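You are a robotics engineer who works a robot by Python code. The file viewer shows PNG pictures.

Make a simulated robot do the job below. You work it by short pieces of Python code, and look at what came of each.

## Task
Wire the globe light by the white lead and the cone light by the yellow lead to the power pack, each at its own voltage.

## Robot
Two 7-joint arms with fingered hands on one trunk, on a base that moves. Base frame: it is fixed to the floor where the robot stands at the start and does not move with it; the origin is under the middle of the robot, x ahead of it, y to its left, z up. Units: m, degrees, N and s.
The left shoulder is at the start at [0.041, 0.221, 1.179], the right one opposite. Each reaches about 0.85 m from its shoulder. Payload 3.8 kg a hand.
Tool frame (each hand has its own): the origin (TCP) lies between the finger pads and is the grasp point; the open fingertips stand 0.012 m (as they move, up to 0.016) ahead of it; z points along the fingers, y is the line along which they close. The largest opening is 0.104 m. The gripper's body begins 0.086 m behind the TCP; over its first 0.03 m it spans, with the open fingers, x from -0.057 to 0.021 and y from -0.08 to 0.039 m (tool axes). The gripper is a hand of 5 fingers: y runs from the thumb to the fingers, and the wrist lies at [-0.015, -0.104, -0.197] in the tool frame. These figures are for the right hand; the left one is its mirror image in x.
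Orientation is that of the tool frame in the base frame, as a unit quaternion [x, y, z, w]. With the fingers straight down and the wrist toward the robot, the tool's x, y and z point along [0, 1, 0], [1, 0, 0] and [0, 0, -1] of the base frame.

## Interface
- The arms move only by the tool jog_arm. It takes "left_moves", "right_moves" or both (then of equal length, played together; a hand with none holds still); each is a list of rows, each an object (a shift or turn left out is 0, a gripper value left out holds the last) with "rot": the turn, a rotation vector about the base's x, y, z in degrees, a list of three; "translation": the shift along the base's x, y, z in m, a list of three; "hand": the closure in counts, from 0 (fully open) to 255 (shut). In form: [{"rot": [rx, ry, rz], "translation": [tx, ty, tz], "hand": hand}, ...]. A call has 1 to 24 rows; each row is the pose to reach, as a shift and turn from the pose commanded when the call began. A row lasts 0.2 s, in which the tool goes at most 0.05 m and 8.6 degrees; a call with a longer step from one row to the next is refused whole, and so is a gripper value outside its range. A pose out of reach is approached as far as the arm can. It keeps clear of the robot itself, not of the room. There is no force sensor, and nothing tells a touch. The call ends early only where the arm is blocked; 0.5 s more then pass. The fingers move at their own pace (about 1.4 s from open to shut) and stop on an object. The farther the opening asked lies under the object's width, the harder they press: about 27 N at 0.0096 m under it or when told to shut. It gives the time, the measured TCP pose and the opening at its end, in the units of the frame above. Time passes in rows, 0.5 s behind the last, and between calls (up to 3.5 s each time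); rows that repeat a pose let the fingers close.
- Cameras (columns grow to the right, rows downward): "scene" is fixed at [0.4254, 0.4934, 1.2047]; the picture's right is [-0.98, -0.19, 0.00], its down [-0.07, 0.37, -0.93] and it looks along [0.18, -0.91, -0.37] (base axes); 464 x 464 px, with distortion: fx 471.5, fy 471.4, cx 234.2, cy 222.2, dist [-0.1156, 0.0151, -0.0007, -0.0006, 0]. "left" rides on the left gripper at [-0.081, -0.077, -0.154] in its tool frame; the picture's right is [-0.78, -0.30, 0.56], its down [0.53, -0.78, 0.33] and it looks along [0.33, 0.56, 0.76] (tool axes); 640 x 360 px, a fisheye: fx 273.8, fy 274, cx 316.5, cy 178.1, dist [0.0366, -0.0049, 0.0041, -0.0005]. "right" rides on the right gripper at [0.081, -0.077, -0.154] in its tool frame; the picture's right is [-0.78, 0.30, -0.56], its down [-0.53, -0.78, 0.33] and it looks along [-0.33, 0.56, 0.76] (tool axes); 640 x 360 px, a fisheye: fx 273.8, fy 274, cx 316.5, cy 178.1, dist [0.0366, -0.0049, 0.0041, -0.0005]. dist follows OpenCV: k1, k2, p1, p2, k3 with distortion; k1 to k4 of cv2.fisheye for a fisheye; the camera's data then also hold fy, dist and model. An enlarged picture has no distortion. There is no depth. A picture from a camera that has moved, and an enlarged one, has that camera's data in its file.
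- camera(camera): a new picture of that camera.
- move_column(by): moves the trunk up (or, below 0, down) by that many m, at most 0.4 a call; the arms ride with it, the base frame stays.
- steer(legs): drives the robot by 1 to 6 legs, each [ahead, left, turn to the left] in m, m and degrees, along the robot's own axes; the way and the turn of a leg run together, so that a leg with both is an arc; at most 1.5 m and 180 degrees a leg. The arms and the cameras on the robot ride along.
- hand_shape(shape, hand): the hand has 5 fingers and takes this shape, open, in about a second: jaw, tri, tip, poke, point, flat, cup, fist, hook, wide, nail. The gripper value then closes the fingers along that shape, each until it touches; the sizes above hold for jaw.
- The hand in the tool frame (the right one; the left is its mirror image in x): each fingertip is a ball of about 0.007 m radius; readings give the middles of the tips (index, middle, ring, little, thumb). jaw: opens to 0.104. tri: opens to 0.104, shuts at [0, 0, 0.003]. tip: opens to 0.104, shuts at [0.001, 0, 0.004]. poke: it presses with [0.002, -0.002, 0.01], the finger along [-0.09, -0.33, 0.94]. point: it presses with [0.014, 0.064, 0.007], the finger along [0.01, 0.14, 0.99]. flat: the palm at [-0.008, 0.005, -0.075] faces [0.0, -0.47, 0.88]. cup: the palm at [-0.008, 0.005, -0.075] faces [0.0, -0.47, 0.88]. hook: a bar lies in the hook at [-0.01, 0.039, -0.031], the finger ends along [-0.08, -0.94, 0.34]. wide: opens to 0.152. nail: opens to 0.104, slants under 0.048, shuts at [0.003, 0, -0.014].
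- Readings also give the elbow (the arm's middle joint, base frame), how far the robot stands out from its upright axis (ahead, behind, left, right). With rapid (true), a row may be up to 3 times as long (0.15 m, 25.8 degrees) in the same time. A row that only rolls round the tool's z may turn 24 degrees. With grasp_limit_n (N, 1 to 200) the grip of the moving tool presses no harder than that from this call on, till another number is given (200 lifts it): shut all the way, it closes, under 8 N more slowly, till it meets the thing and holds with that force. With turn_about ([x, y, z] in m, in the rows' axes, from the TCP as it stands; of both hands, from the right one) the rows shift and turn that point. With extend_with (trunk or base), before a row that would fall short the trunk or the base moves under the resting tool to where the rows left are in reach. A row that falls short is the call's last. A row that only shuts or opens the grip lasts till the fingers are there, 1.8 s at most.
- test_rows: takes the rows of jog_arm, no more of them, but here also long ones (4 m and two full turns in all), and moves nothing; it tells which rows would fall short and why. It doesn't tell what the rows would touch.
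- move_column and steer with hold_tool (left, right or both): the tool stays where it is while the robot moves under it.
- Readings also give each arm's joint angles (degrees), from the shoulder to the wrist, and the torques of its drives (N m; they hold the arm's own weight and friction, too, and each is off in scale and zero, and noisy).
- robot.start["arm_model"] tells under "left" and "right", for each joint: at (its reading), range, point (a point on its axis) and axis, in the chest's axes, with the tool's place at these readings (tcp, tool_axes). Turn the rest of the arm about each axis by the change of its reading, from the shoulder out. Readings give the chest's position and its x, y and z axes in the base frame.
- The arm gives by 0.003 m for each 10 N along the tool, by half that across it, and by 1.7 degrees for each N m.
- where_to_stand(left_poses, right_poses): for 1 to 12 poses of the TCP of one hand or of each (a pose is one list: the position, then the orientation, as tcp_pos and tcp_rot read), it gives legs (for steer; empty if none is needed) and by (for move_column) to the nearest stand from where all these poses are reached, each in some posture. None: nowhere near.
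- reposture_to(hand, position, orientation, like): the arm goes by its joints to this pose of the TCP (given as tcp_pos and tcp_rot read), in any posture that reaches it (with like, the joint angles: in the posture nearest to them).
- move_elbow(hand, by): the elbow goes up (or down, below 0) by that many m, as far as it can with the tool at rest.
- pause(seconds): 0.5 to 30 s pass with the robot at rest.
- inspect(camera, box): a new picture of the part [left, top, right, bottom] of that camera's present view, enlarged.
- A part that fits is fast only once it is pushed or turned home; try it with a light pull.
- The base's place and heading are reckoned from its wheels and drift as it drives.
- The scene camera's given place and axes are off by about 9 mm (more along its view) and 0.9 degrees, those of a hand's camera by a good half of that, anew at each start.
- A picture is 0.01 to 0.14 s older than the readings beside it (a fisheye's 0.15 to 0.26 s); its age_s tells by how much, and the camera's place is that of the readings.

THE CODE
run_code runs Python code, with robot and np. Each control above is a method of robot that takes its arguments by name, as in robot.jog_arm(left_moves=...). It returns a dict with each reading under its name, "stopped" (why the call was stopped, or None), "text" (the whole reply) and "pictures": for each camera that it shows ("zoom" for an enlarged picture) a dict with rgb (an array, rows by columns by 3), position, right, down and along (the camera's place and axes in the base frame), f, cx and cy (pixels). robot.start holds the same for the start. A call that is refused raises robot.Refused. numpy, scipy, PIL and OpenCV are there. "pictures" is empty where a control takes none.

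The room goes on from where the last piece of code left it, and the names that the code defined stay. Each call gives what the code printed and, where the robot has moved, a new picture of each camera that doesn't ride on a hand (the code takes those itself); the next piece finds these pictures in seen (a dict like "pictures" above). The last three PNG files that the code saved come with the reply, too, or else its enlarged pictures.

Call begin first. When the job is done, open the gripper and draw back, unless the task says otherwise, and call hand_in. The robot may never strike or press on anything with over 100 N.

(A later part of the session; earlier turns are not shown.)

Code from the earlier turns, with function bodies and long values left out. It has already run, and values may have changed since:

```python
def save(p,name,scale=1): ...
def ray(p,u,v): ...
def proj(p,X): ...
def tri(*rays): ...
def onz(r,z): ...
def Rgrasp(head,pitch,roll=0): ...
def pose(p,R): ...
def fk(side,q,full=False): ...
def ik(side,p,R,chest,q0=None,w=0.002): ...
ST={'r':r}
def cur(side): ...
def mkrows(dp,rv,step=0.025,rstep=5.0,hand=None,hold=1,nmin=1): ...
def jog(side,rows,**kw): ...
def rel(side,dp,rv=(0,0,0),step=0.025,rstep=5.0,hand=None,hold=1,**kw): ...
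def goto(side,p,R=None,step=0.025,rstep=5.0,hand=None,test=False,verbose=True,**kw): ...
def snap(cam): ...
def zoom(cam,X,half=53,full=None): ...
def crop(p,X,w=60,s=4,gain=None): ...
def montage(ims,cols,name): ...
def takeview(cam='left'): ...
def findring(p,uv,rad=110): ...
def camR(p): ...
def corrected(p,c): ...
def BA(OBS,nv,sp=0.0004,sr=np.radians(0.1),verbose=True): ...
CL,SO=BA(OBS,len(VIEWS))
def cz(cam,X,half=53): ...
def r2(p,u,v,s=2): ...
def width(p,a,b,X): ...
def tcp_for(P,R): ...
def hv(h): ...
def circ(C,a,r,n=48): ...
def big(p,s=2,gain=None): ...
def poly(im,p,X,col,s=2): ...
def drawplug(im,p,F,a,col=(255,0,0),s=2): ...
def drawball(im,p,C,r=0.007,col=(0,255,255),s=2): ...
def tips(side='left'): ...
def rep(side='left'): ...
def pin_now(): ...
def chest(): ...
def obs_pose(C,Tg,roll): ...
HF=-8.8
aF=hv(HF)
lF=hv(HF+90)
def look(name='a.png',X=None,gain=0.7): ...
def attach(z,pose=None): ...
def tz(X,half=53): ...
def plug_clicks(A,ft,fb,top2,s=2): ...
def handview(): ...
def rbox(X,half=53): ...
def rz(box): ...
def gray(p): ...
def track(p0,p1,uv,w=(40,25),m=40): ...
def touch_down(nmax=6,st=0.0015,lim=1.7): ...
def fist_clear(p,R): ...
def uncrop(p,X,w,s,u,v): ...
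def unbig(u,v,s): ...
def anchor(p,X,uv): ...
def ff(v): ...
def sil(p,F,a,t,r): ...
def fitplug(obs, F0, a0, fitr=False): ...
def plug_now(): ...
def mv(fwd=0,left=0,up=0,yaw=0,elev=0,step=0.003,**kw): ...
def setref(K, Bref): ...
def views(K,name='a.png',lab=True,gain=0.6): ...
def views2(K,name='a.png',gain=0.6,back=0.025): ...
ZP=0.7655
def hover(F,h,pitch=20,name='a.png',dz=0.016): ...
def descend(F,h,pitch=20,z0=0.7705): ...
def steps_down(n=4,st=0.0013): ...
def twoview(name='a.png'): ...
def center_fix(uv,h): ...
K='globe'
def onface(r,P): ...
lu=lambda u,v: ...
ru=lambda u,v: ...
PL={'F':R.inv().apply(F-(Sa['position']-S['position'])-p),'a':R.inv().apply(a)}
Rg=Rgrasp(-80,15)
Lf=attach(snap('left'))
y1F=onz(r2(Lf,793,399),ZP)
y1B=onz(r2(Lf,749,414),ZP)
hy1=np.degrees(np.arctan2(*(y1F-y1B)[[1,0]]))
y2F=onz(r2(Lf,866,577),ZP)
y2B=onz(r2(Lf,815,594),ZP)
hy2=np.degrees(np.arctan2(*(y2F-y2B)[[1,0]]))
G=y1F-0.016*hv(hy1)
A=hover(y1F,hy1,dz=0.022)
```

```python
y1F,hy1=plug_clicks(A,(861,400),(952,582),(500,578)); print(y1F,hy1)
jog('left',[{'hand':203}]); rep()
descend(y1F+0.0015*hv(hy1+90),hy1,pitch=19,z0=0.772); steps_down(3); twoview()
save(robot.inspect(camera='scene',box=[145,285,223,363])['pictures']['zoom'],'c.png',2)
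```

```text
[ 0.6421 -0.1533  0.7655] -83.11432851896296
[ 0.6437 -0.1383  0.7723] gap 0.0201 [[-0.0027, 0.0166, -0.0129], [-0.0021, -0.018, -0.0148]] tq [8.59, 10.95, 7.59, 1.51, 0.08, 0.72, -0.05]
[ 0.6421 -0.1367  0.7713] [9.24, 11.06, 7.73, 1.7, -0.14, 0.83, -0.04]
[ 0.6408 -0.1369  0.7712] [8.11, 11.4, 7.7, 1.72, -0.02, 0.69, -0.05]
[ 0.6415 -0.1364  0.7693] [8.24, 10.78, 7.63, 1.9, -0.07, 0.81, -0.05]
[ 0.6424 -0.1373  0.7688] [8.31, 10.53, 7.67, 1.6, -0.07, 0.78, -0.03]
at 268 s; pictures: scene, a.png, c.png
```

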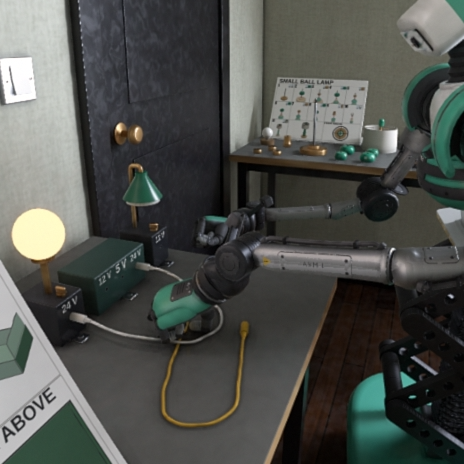

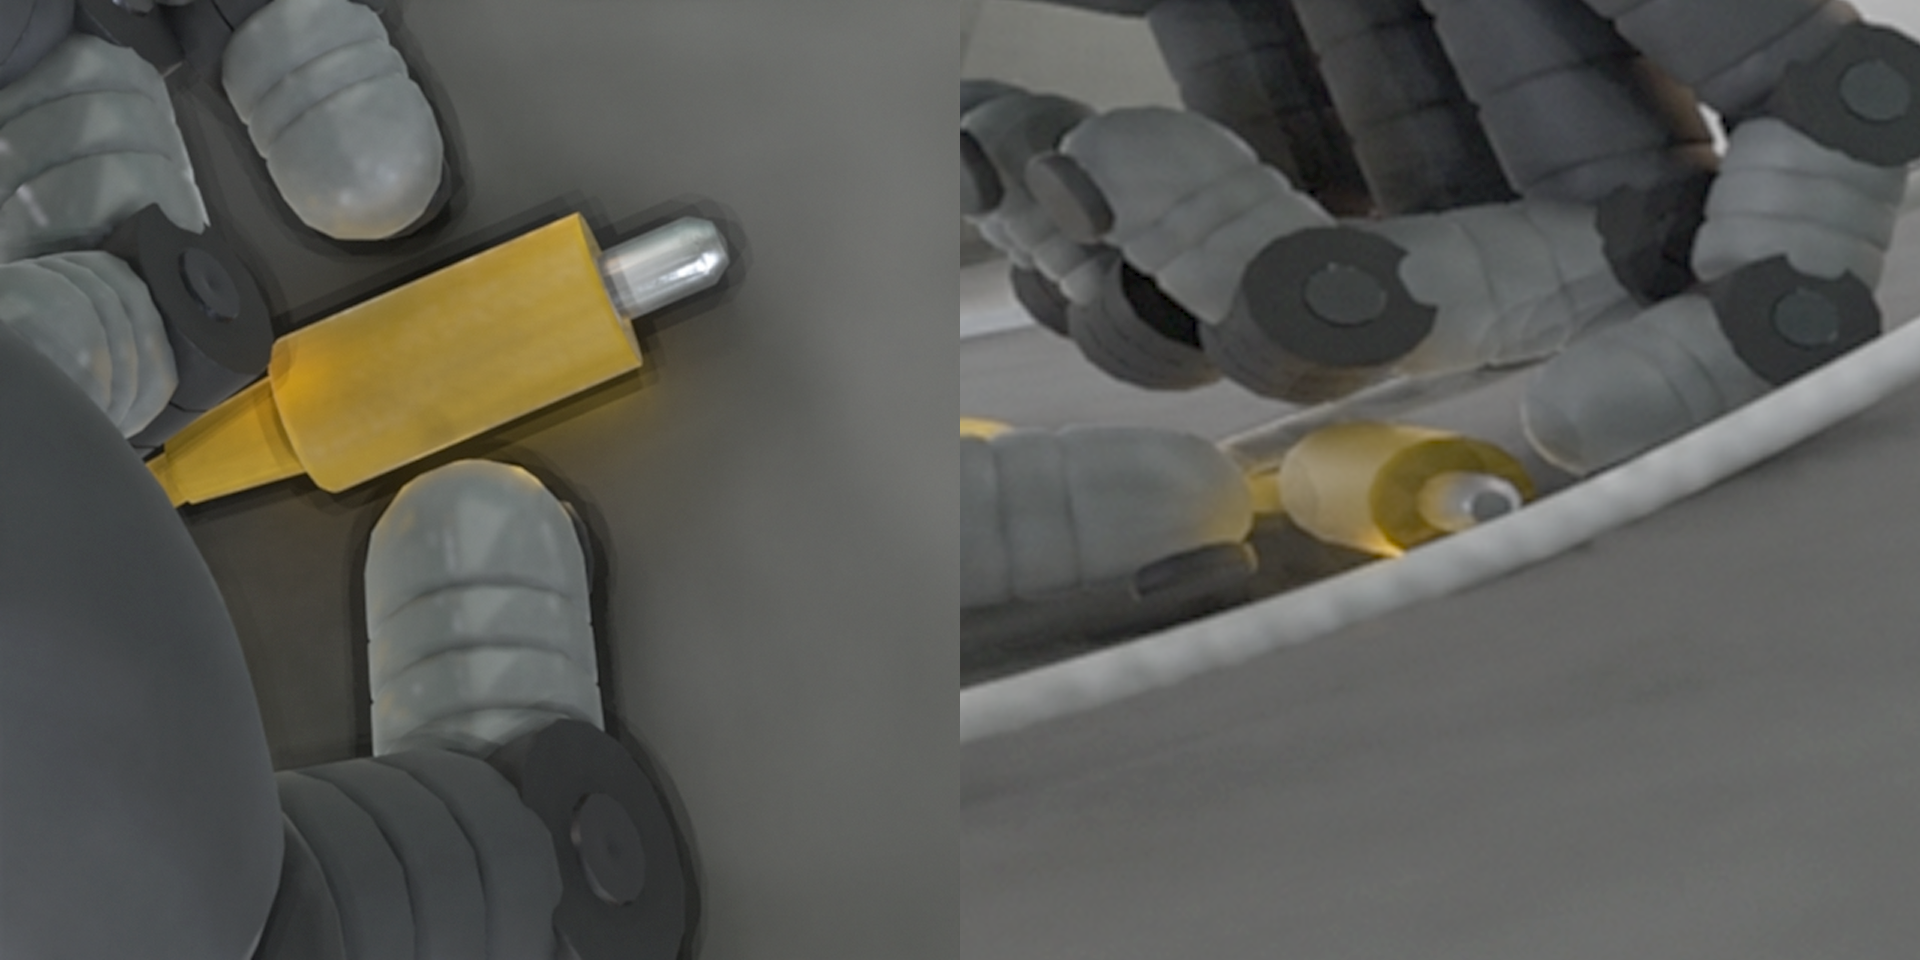

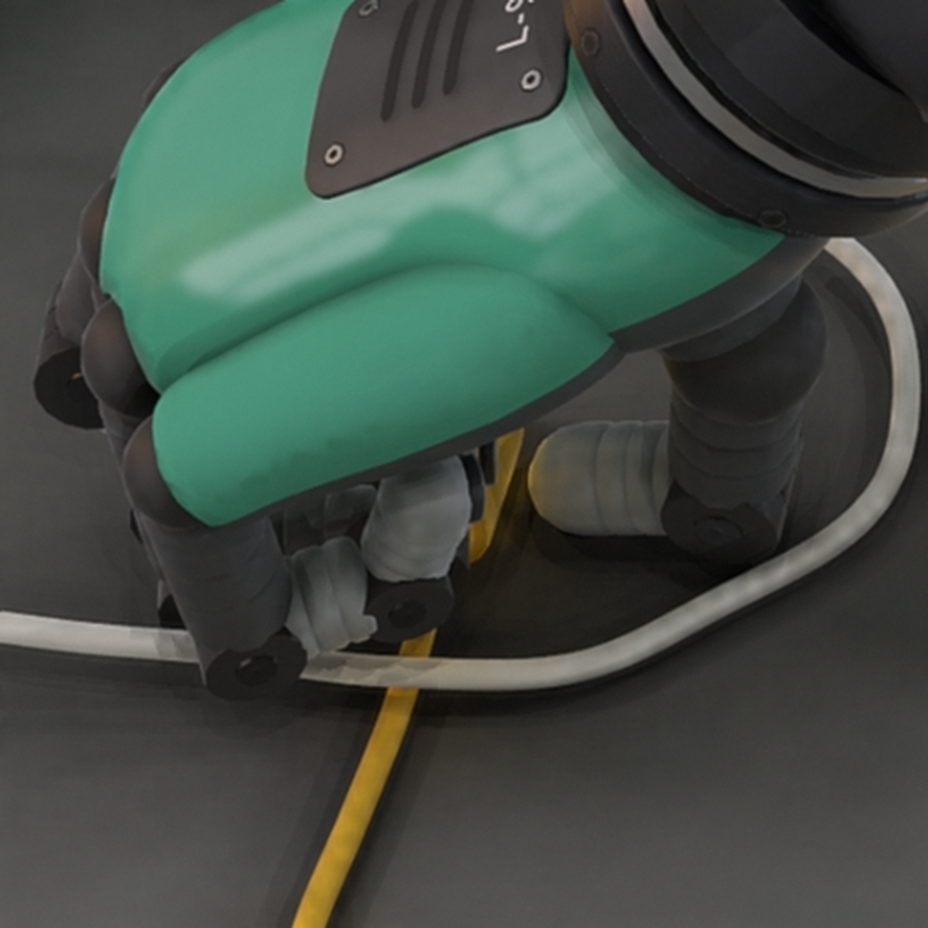

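```python
def grab(nmax=3):
    base=np.array(ST['r']['left_joint torques'])
    for k in range(nmax):
        rel('left',[0,0,-0.0012],step=0.004); t=np.array(ST['r']['left_joint torques']); print(pin_now(),t,(t-base).round(2))
        if (t-base)[2]<-0.55 or (t-base)[5]<-0.28: break
    i0=handview()
    jog('left',[{'hand':255}],grasp_limit_n=5); rep()
    rel('left',[0,0,0.012],step=0.006); rep()
    B=cz('right',pin_now())
    montage([big(i0,1,0.8),big(handview(),1,0.8),crop(B,pin_now()-[0,0,0.009],80,4,0.6)],3,'a.png')
grab(3)
```

```text
[ 0.6426 -0.1372  0.7685] [ 7.66 10.02  6.54  1.33 -0.02  0.43 -0.08] [-0.65 -0.51 -1.13 -0.27  0.05 -0.35 -0.05]
[ 0.644  -0.1392  0.7544] gap 0.0107 [[-0.0048, 0.0113, -0.013], [-0.0032, -0.014, -0.0148]] tq [7.49, 10.44, 6.49, 1.51, 0.0, 0.36, -0.1]
[ 0.6425 -0.1407  0.7646] gap 0.0076 [[-0.004, 0.01, -0.0136], [-0.0027, -0.0134, -0.0149]] tq [8.9, 10.67, 7.67, 1.68, 0.07, 0.66, -0.08]
at 270 s; pictures: scene, a.png
```

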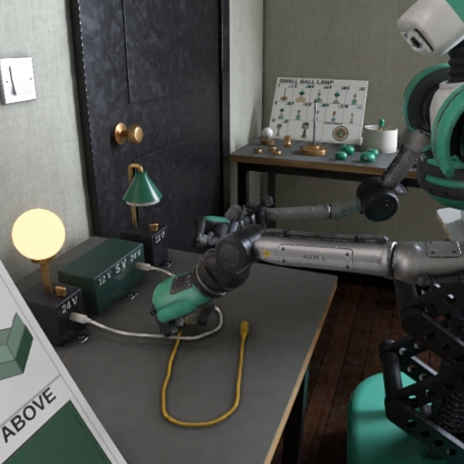

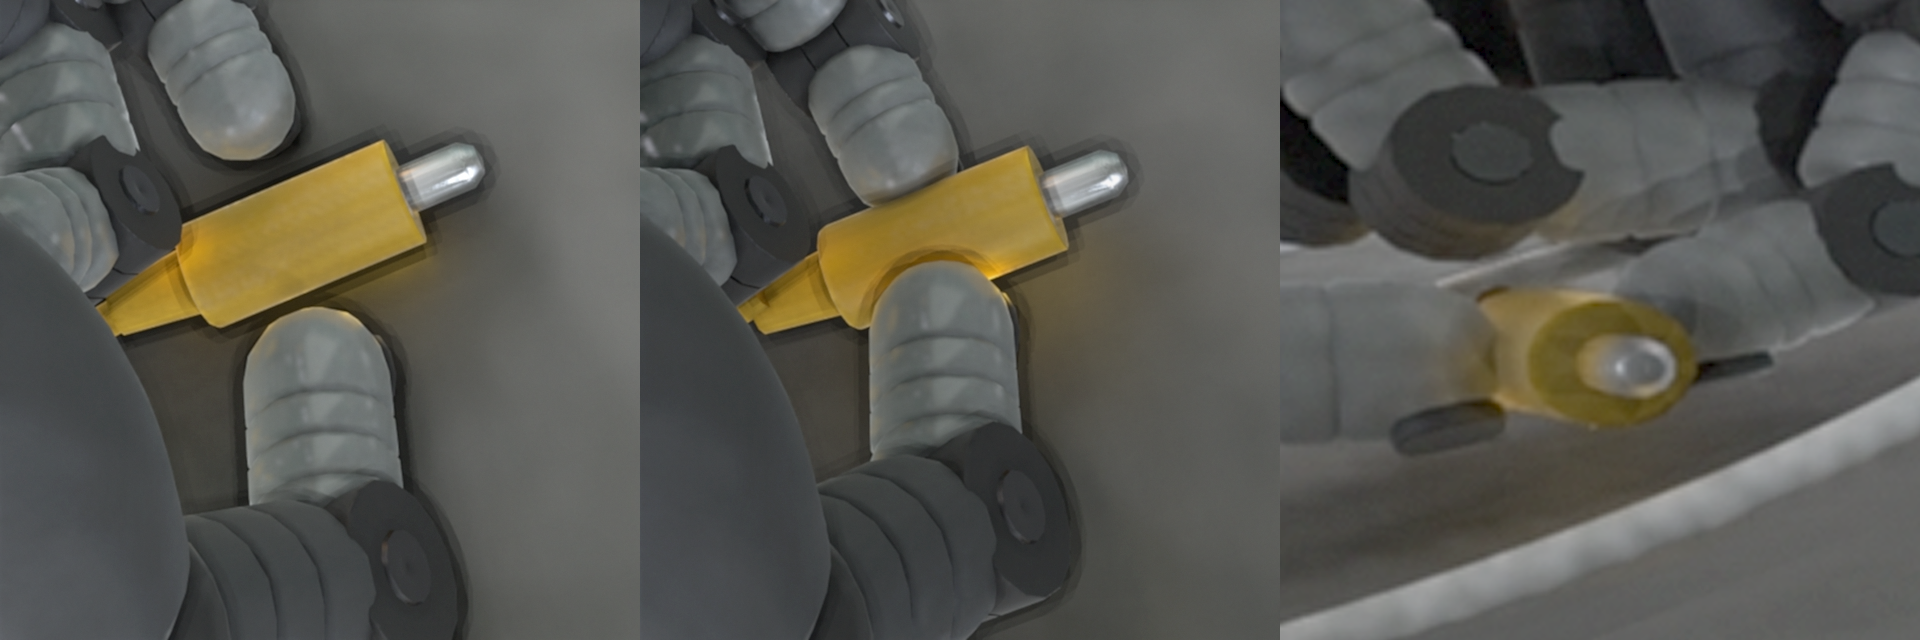

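```python
Rg=Rgrasp(-60,19)
goto('left',tcp_for([0.675,-0.185,0.795],Rg),Rg,step=0.006,rstep=3)
K='p12'; Ri=Rgrasp(HF,19,-17)
goto('left',tcp_for(SO[K]-0.056*aF,Ri),Ri,step=0.006,rstep=3); rep()
Xc=SO[K]-0.02*aF; Xr=Xc-[0,0,0.009]
B=cz('right',Xc); S=tz(Xc)
montage([big(S,1.5,0.6),crop(B,Xr,120,4,0.6)],2,'a.png'); save(snap('left'),'c.png',2)
```

```text
left at [ 0.6758 -0.1842  0.7805] err [-0.0012  0.0022 -0.0004] rot err 0.28 q [41.6, 64.1, -34.9, 109.8, 39.4, -62.8, 74.9] elbow [0.2565, -0.018, 0.9528] gap 0.0077
left at [ 0.739  -0.1644  0.7882] err [0.0018 0.0005 0.    ] rot err 0.38 q [58.7, 40.1, -34.9, 85.4, 29.4, -95.5, 108.9] elbow [0.3508, -0.0949, 0.919] gap 0.0077
[ 0.739  -0.1644  0.7882] gap 0.0077 [[-0.004, 0.01, -0.0136], [-0.0026, -0.0125, -0.0163]] tq [13.63, 4.97, 5.48, 4.4, -0.47, 0.26, -0.01]
at 279 s; pictures: scene, a.png, c.png
```

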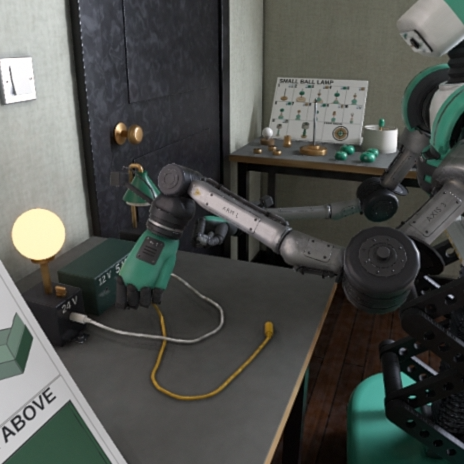

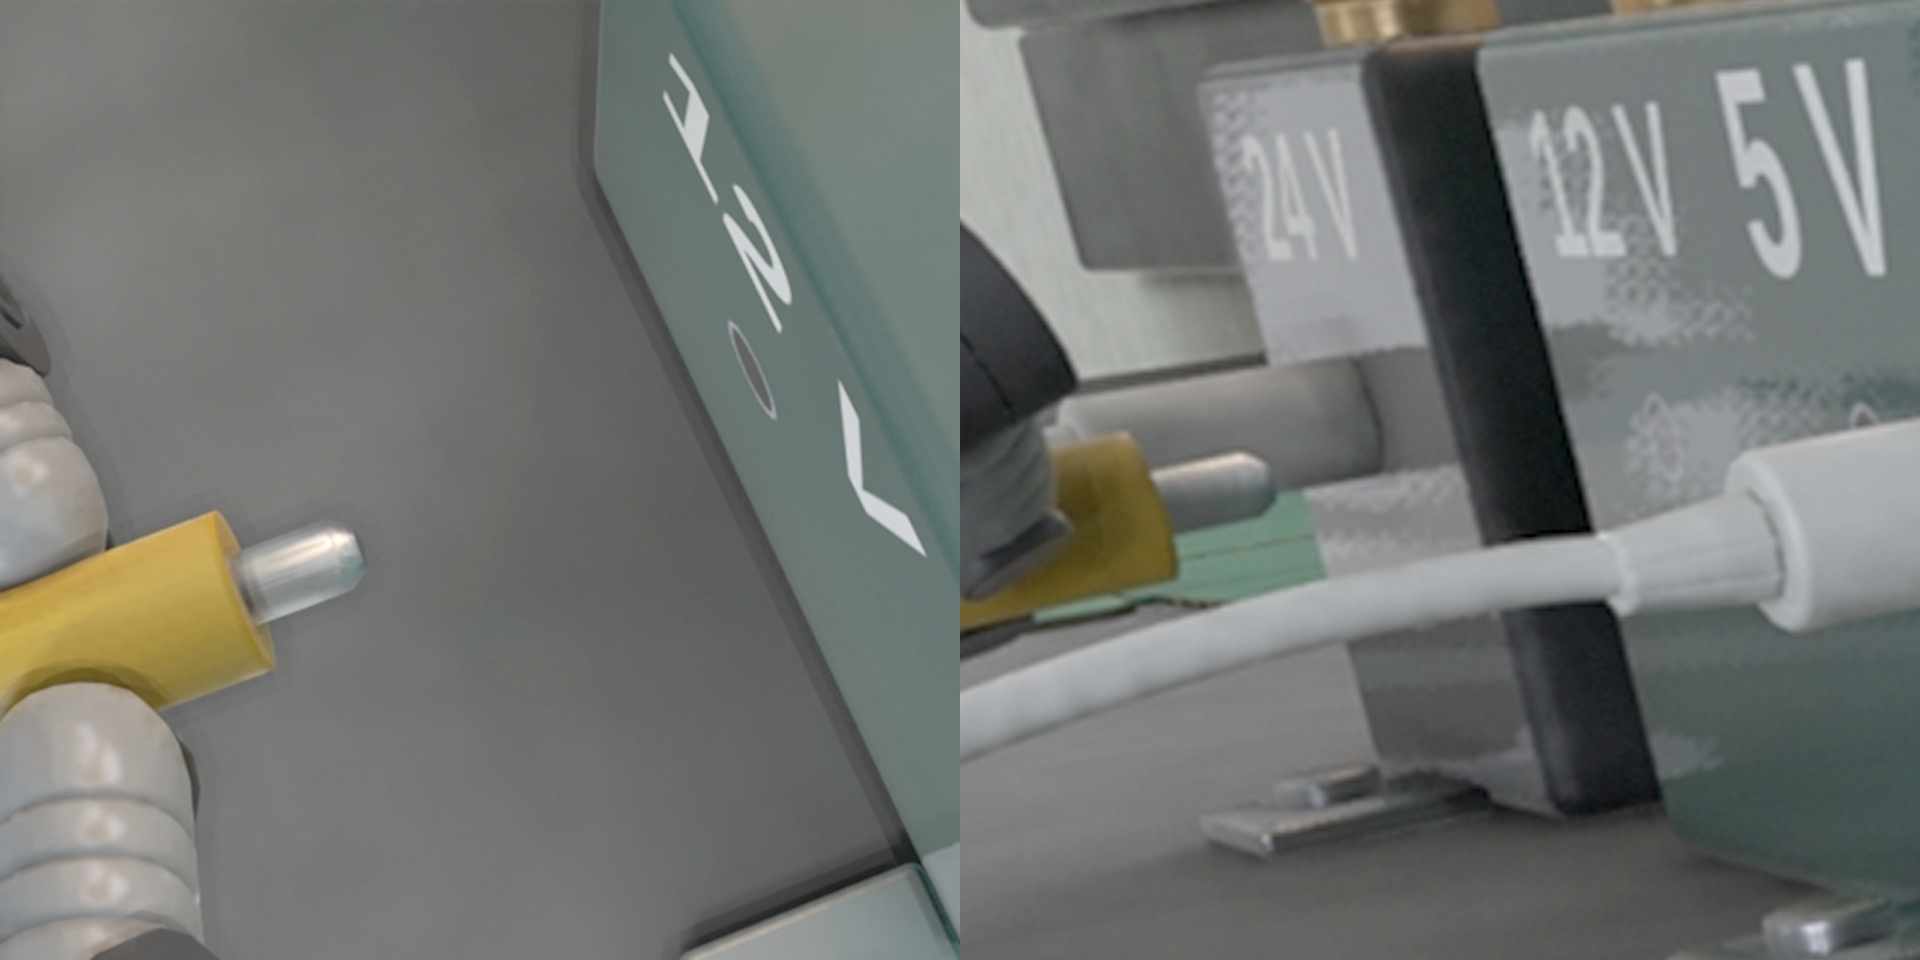

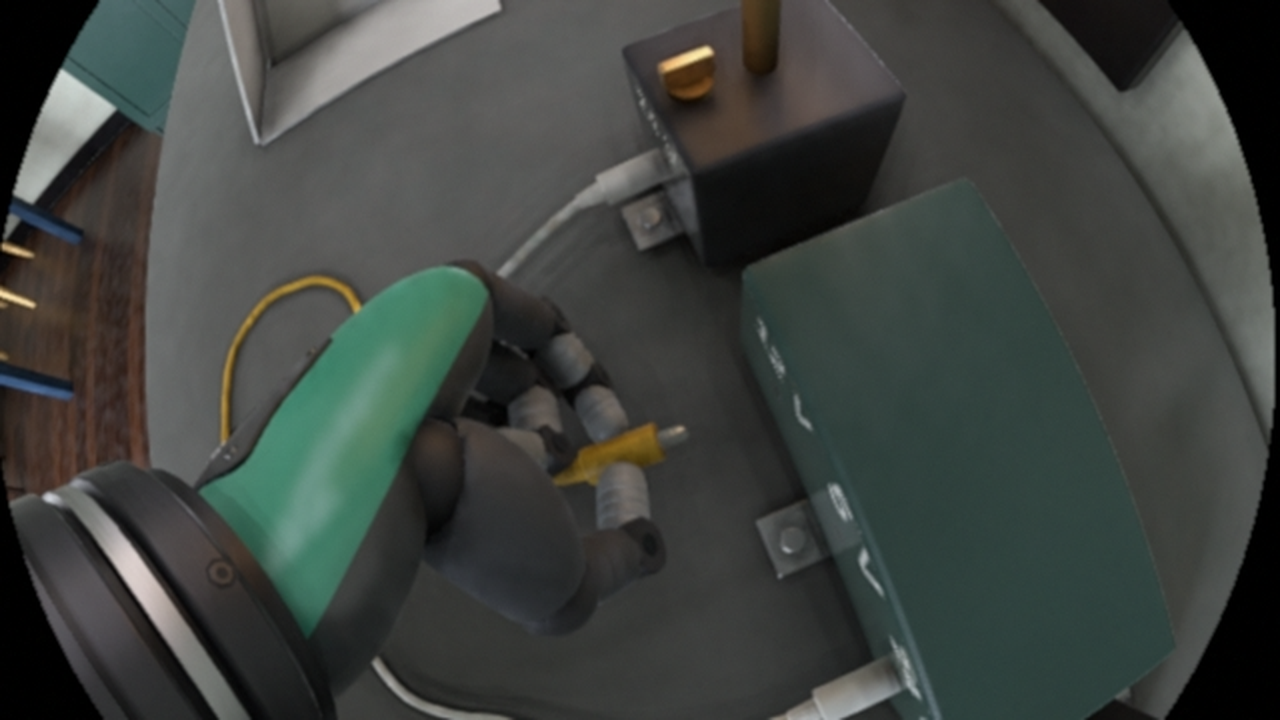

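```python
lu=lambda u,v:unbig(u,v,1.5); ru=lambda u,v:uncrop(B,Xr,120,4,u-960,v)
Sa=anchor(S,SO[K],lu(752,369)); Ba=anchor(B,SO[K],ru(1665,438))
print('anchor shifts',ff(Sa['position']-S['position']),ff(Ba['position']-B['position']))
obs=[(Sa,'F',lu(245,588)),(Sa,'T',lu(363,548)),(Sa,'side',lu(110,551)),(Sa,'side',lu(214,511)),(Sa,'side',lu(168,709)),(Sa,'side',lu(272,667)),
(Ba,'T',ru(1275,478)),(Ba,'F',ru(1152,503.5)),(Ba,'pin',ru(1160,467)),(Ba,'pin',ru(1240,452)),(Ba,'pin',ru(1178,533)),(Ba,'pin',ru(1255,517)),(Ba,'side',ru(1060,446)),(Ba,'side',ru(1125,432)),(Ba,'side',ru(1040,604)),(Ba,'side',ru(1172,577))]
def finish_fit(obs):
    global PL
    F,a,T=fitplug(obs,pin_now()+0.016*aF,aF); t=ff(T-SO[K])*1000
    print('tip',t,'pinch',ff(pin_now()-SO[K])*1000)
    p,R=cur('left'); PL={'F':R.inv().apply(F-(Sa['position']-S['position'])-p),'a':R.inv().apply(a)}; print(PL)
    setref(K,Ba); return t,np.degrees(np.arctan2(a[1],a[0])),np.degrees(np.arcsin(a[2]))
t,hd,el=finish_fit(obs)
if abs(hd-HF)<6 and abs(el)<6 and -40<t[0]<-20:
    mv(-t[0]-11,-t[1],-t[2],yaw=HF-hd,elev=-el); rep()
    Lz,Bc=views(K)
```

```text
anchor shifts [-0.0019  0.001  -0.0001] [0.0014 0.0002 0.0086]
head -11.0 elev 2.3 dims [0.006  0.0027 0.0093] rms mm 0.08
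tip [-31.1908  -1.0453   2.0428] pinch [-54.251    0.6468   0.0263]
{'F': array([-0.0176, -0.0038, -0.0099]), 'a': array([-0.9538, -0.0504,  0.2961])}
[ 0.7573 -0.1679  0.787 ] gap 0.0077 [[-0.004, 0.01, -0.0136], [-0.0026, -0.0125, -0.0163]] tq [14.79, 3.93, 4.93, 4.32, -0.53, 0.23, 0.03]
at 284 s; pictures: scene, a.png
```

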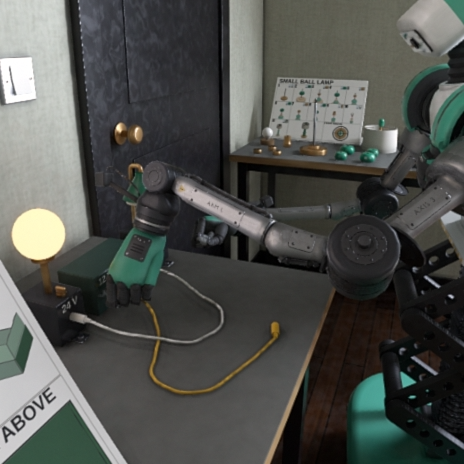

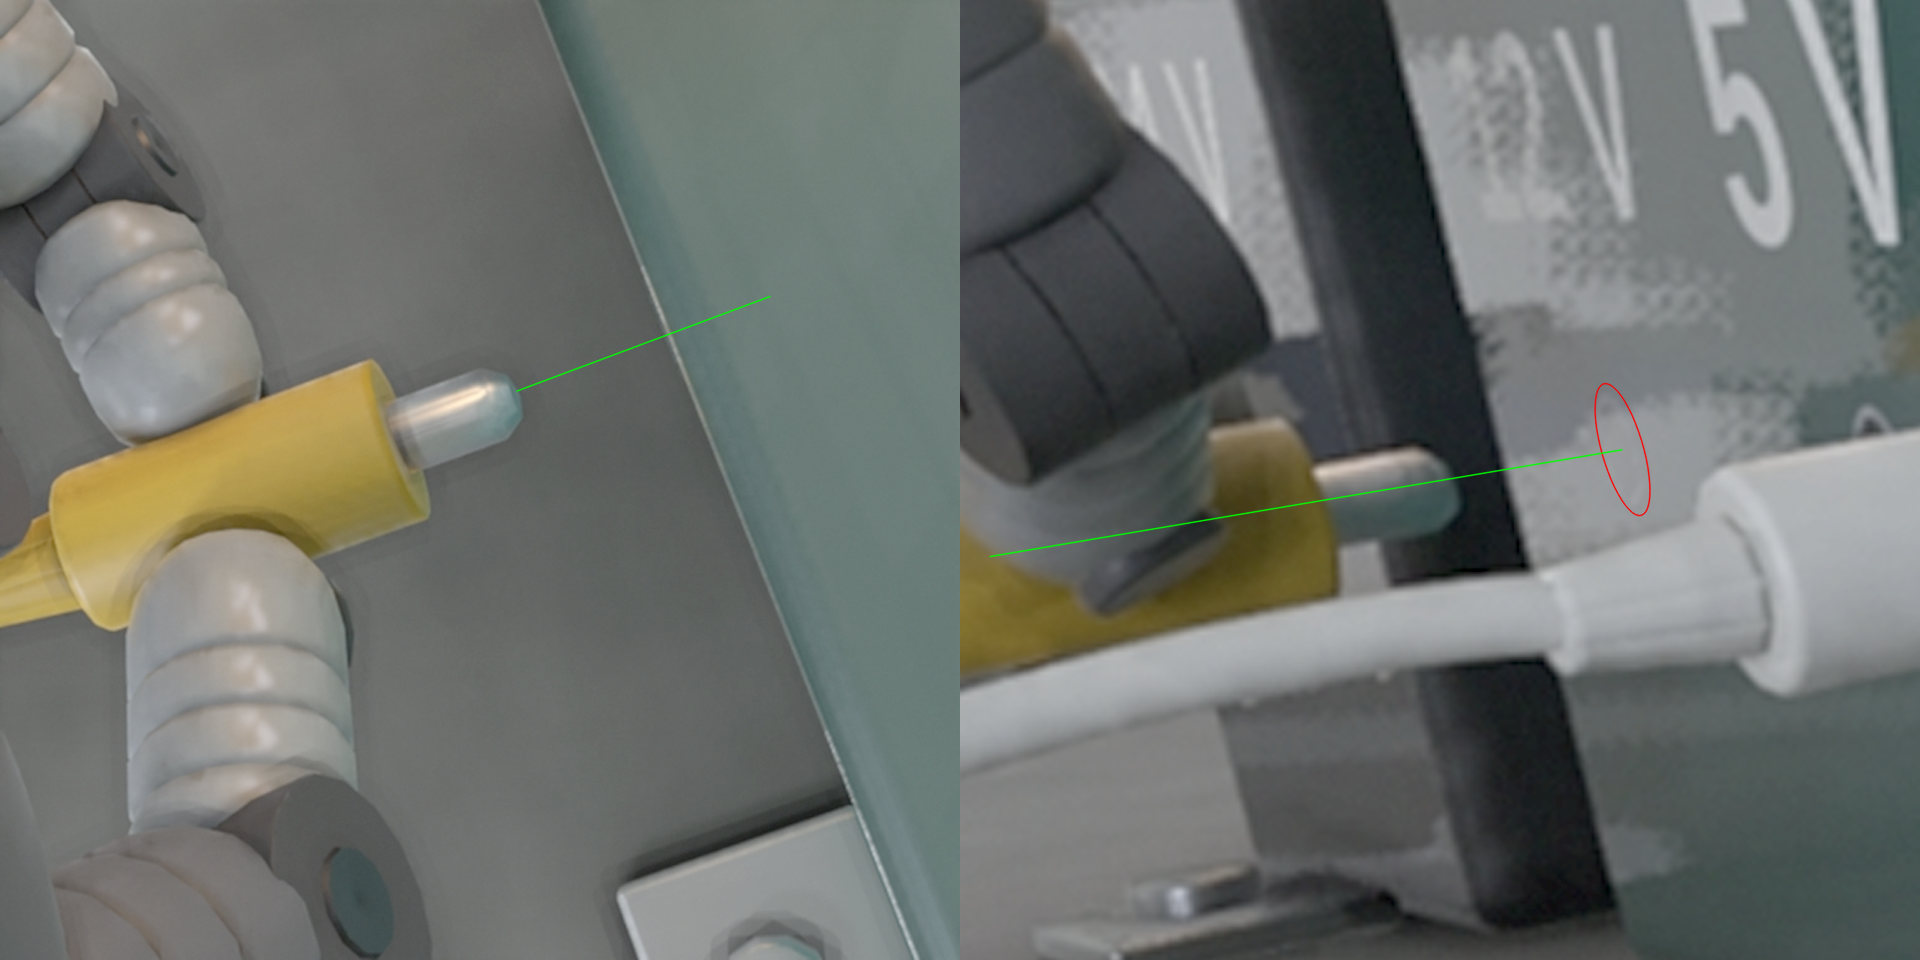

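```python
e0=[ff(onz(r2(Sa,*uv,s=1.5),0.7635)-SO[K]) for uv in((700,947),(910,866))]; e1=[ff(onz(r2(Lz,*uv,s=1.5),0.7635)-SO[K]) for uv in((630,884),(845,807))]
print(np.array(e0)*1000,np.array(e1)*1000)
La=dict(Lz); La['position']=Lz['position']+lF*(np.mean(e0,0)[1]-np.mean(e1,0)[1])
Vt=onface(ray(Ba,*ru(1668,253)),SO[K]); print(ff(Vt-SO[K])*1000,proj(Bc,Vt)+[960,0]); Bca=anchor(Bc,Vt,(1625-960,217))
T,e=tri(r2(La,517,397,1.5),ray(Bca,1458-960,487)); print(ff(T-SO[K])*1000,e)
```

```text
[[-19.3421 -37.6551 -38.4281]
 [ -0.6239 -37.8911 -38.4281]] [[-18.398  -38.8917 -38.4281]
 [  0.7756 -38.6872 -38.4281]]
[  0.     -12.6734  15.7008] [[1625.7114  214.9874]]
[-10.6343  -0.839   -0.5284] [0.0005, 0.0005]
at 284 s; pictures: none, as the robot has not moved
```

```python
mv(5,0.8,0.4,step=0.002); mv(8.5,0,0,step=0.0015); rep()
Lz,Bc=views(K)
```

```text
[ 0.7713 -0.1681  0.7864] gap 0.0076 [[-0.004, 0.01, -0.0136], [-0.0018, -0.0129, -0.0155]] tq [15.76, 2.99, 4.88, 4.5, -0.45, 0.48, -0.01]
at 290 s; pictures: scene, a.png
```

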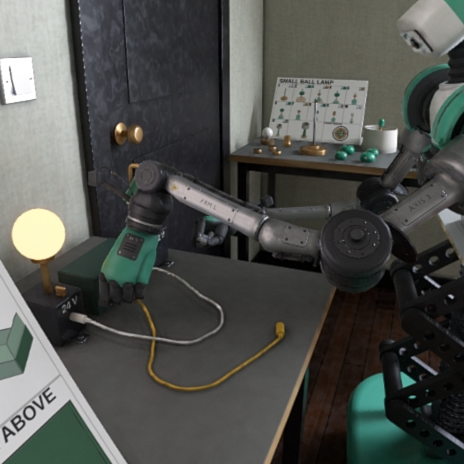

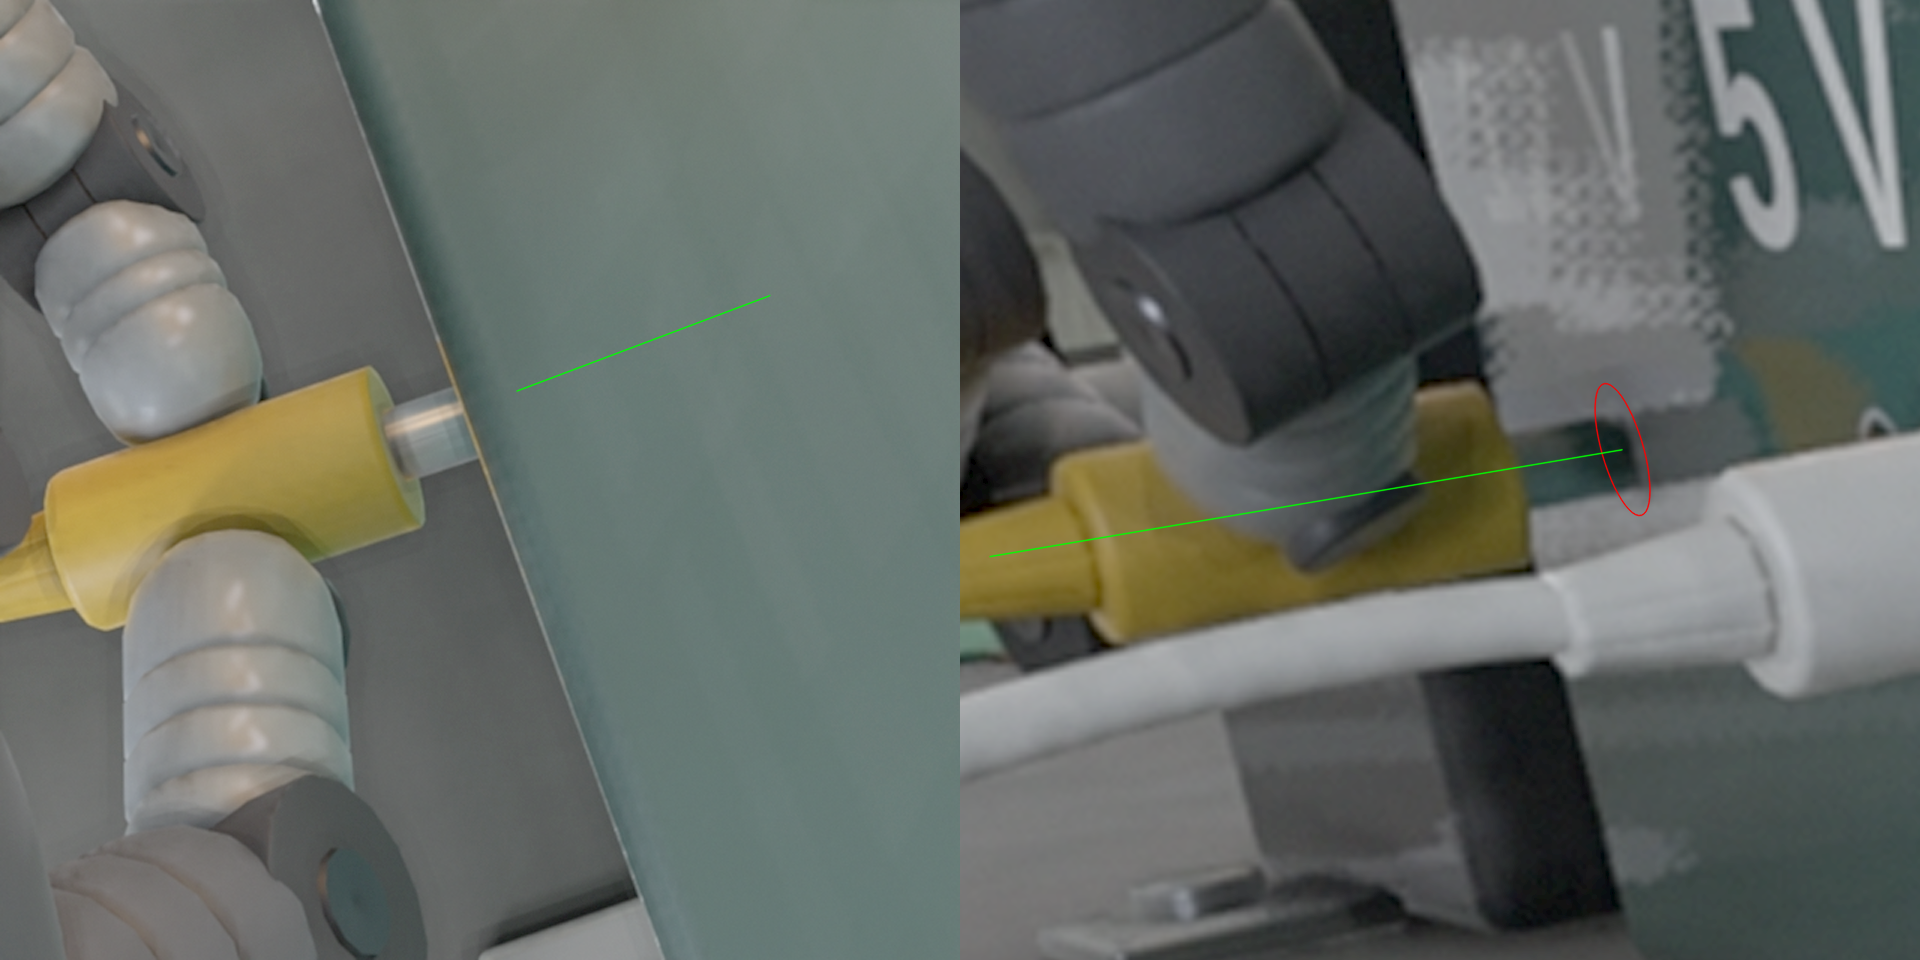

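```python
jog('left',[{'hand':255}]*2,grasp_limit_n=8); rep()
mv(3,0,0.2,step=0.001); rep()
Lz,Bc=views(K,'a.png',lab=False)
mv(2.5,0,0,step=0.001); rep()
Lz,Bc=views(K,'b.png',lab=False)
```

```text
[ 0.7713 -0.1681  0.7867] gap 0.0066 [[-0.0024, 0.0089, -0.0136], [-0.0022, -0.0128, -0.0143]] tq [15.5, 3.41, 4.92, 4.6, -0.44, 0.54, -0.02]
[ 0.7725 -0.1695  0.7876] gap 0.0068 [[-0.004, 0.0082, -0.0134], [-0.0022, -0.0132, -0.0163]] tq [16.78, 2.15, 4.65, 4.53, -0.62, 1.03, 0.06]
[ 0.7745 -0.1694  0.7881] gap 0.0068 [[-0.004, 0.0082, -0.0134], [-0.0022, -0.0132, -0.0163]] tq [16.96, 2.51, 5.33, 4.89, -0.54, 1.18, 0.09]
at 293 s; pictures: scene, a.png, b.png
```

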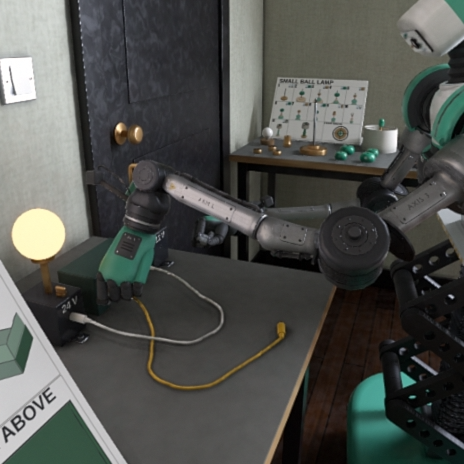

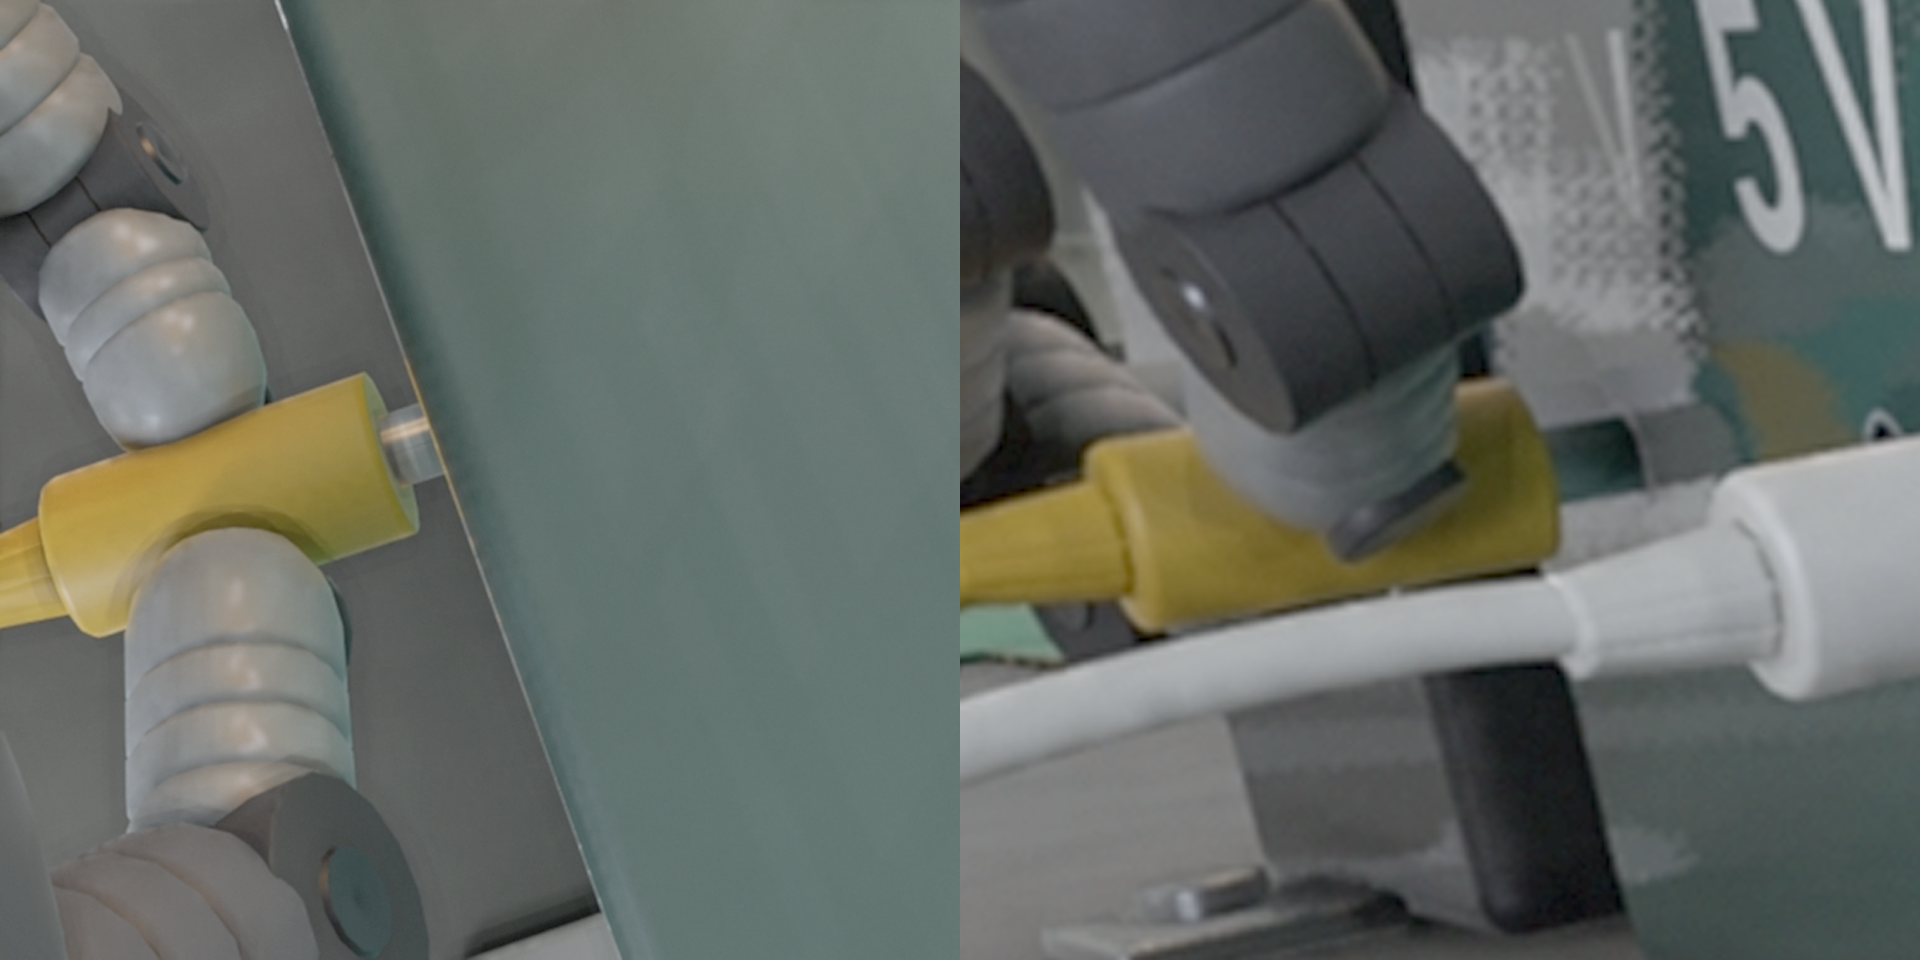

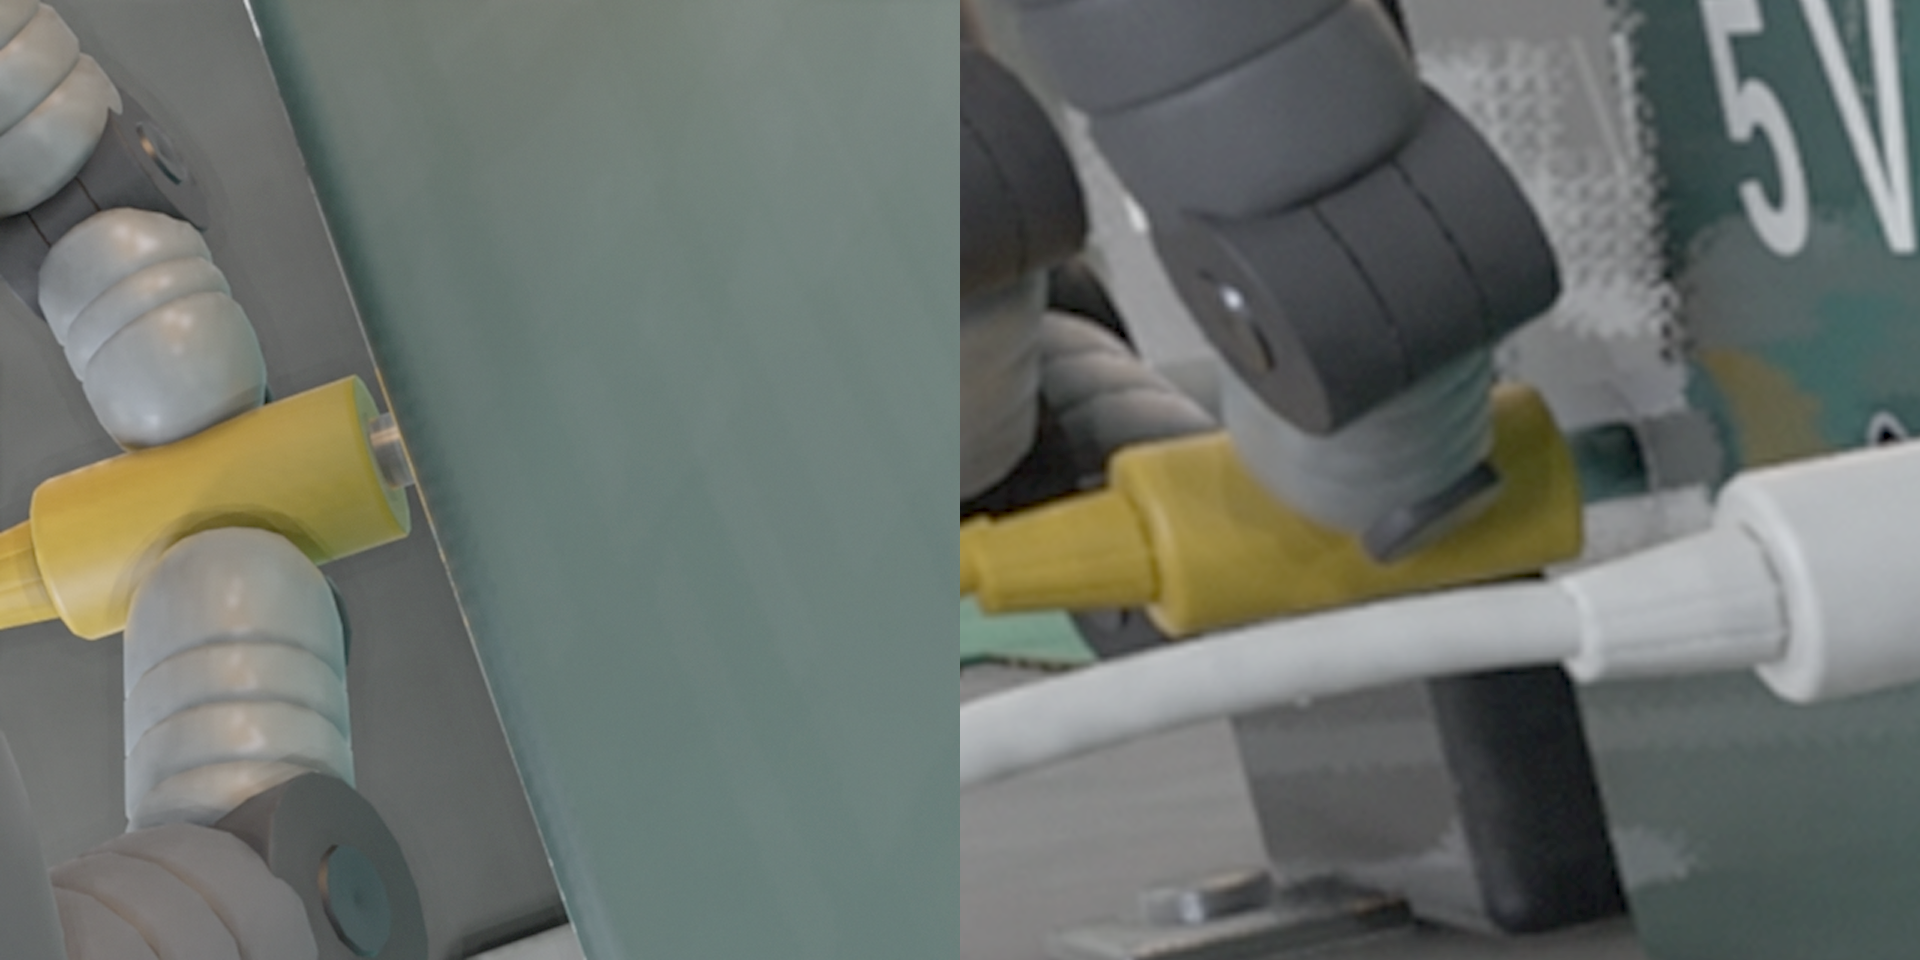

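```python
mv(1.5,0,0,step=0.001); rep()
mv(-3,0,0,step=0.001); rep()
jog('left',[{'hand':210}]); rep()
mv(-21,0,-3.0,step=0.003); rep()
views2(K,'b.png')
```

```text
[ 0.7766 -0.1701  0.7879] gap 0.0068 [[-0.004, 0.0082, -0.0134], [-0.0022, -0.0132, -0.0163]] tq [16.76, 1.93, 4.95, 4.75, -0.55, 1.39, 0.12]
[ 0.7756 -0.1705  0.7881] gap 0.0069 [[-0.004, 0.0082, -0.0134], [-0.0035, -0.013, -0.015]] tq [15.4, 2.61, 4.62, 4.47, -0.45, 0.37, 0.01]
[ 0.7759 -0.1707  0.7878] gap 0.0182 [[-0.0028, 0.0158, -0.0137], [-0.0033, -0.0173, -0.0156]] tq [15.22, 3.54, 4.7, 4.23, -0.46, 0.19, 0.0]
[ 0.7545 -0.1663  0.7841] gap 0.0182 [[-0.0028, 0.0158, -0.0137], [-0.0033, -0.0173, -0.0156]] tq [14.1, 3.28, 5.24, 4.25, -0.45, 0.09, -0.08]
at 299 s; pictures: scene, b.png
```

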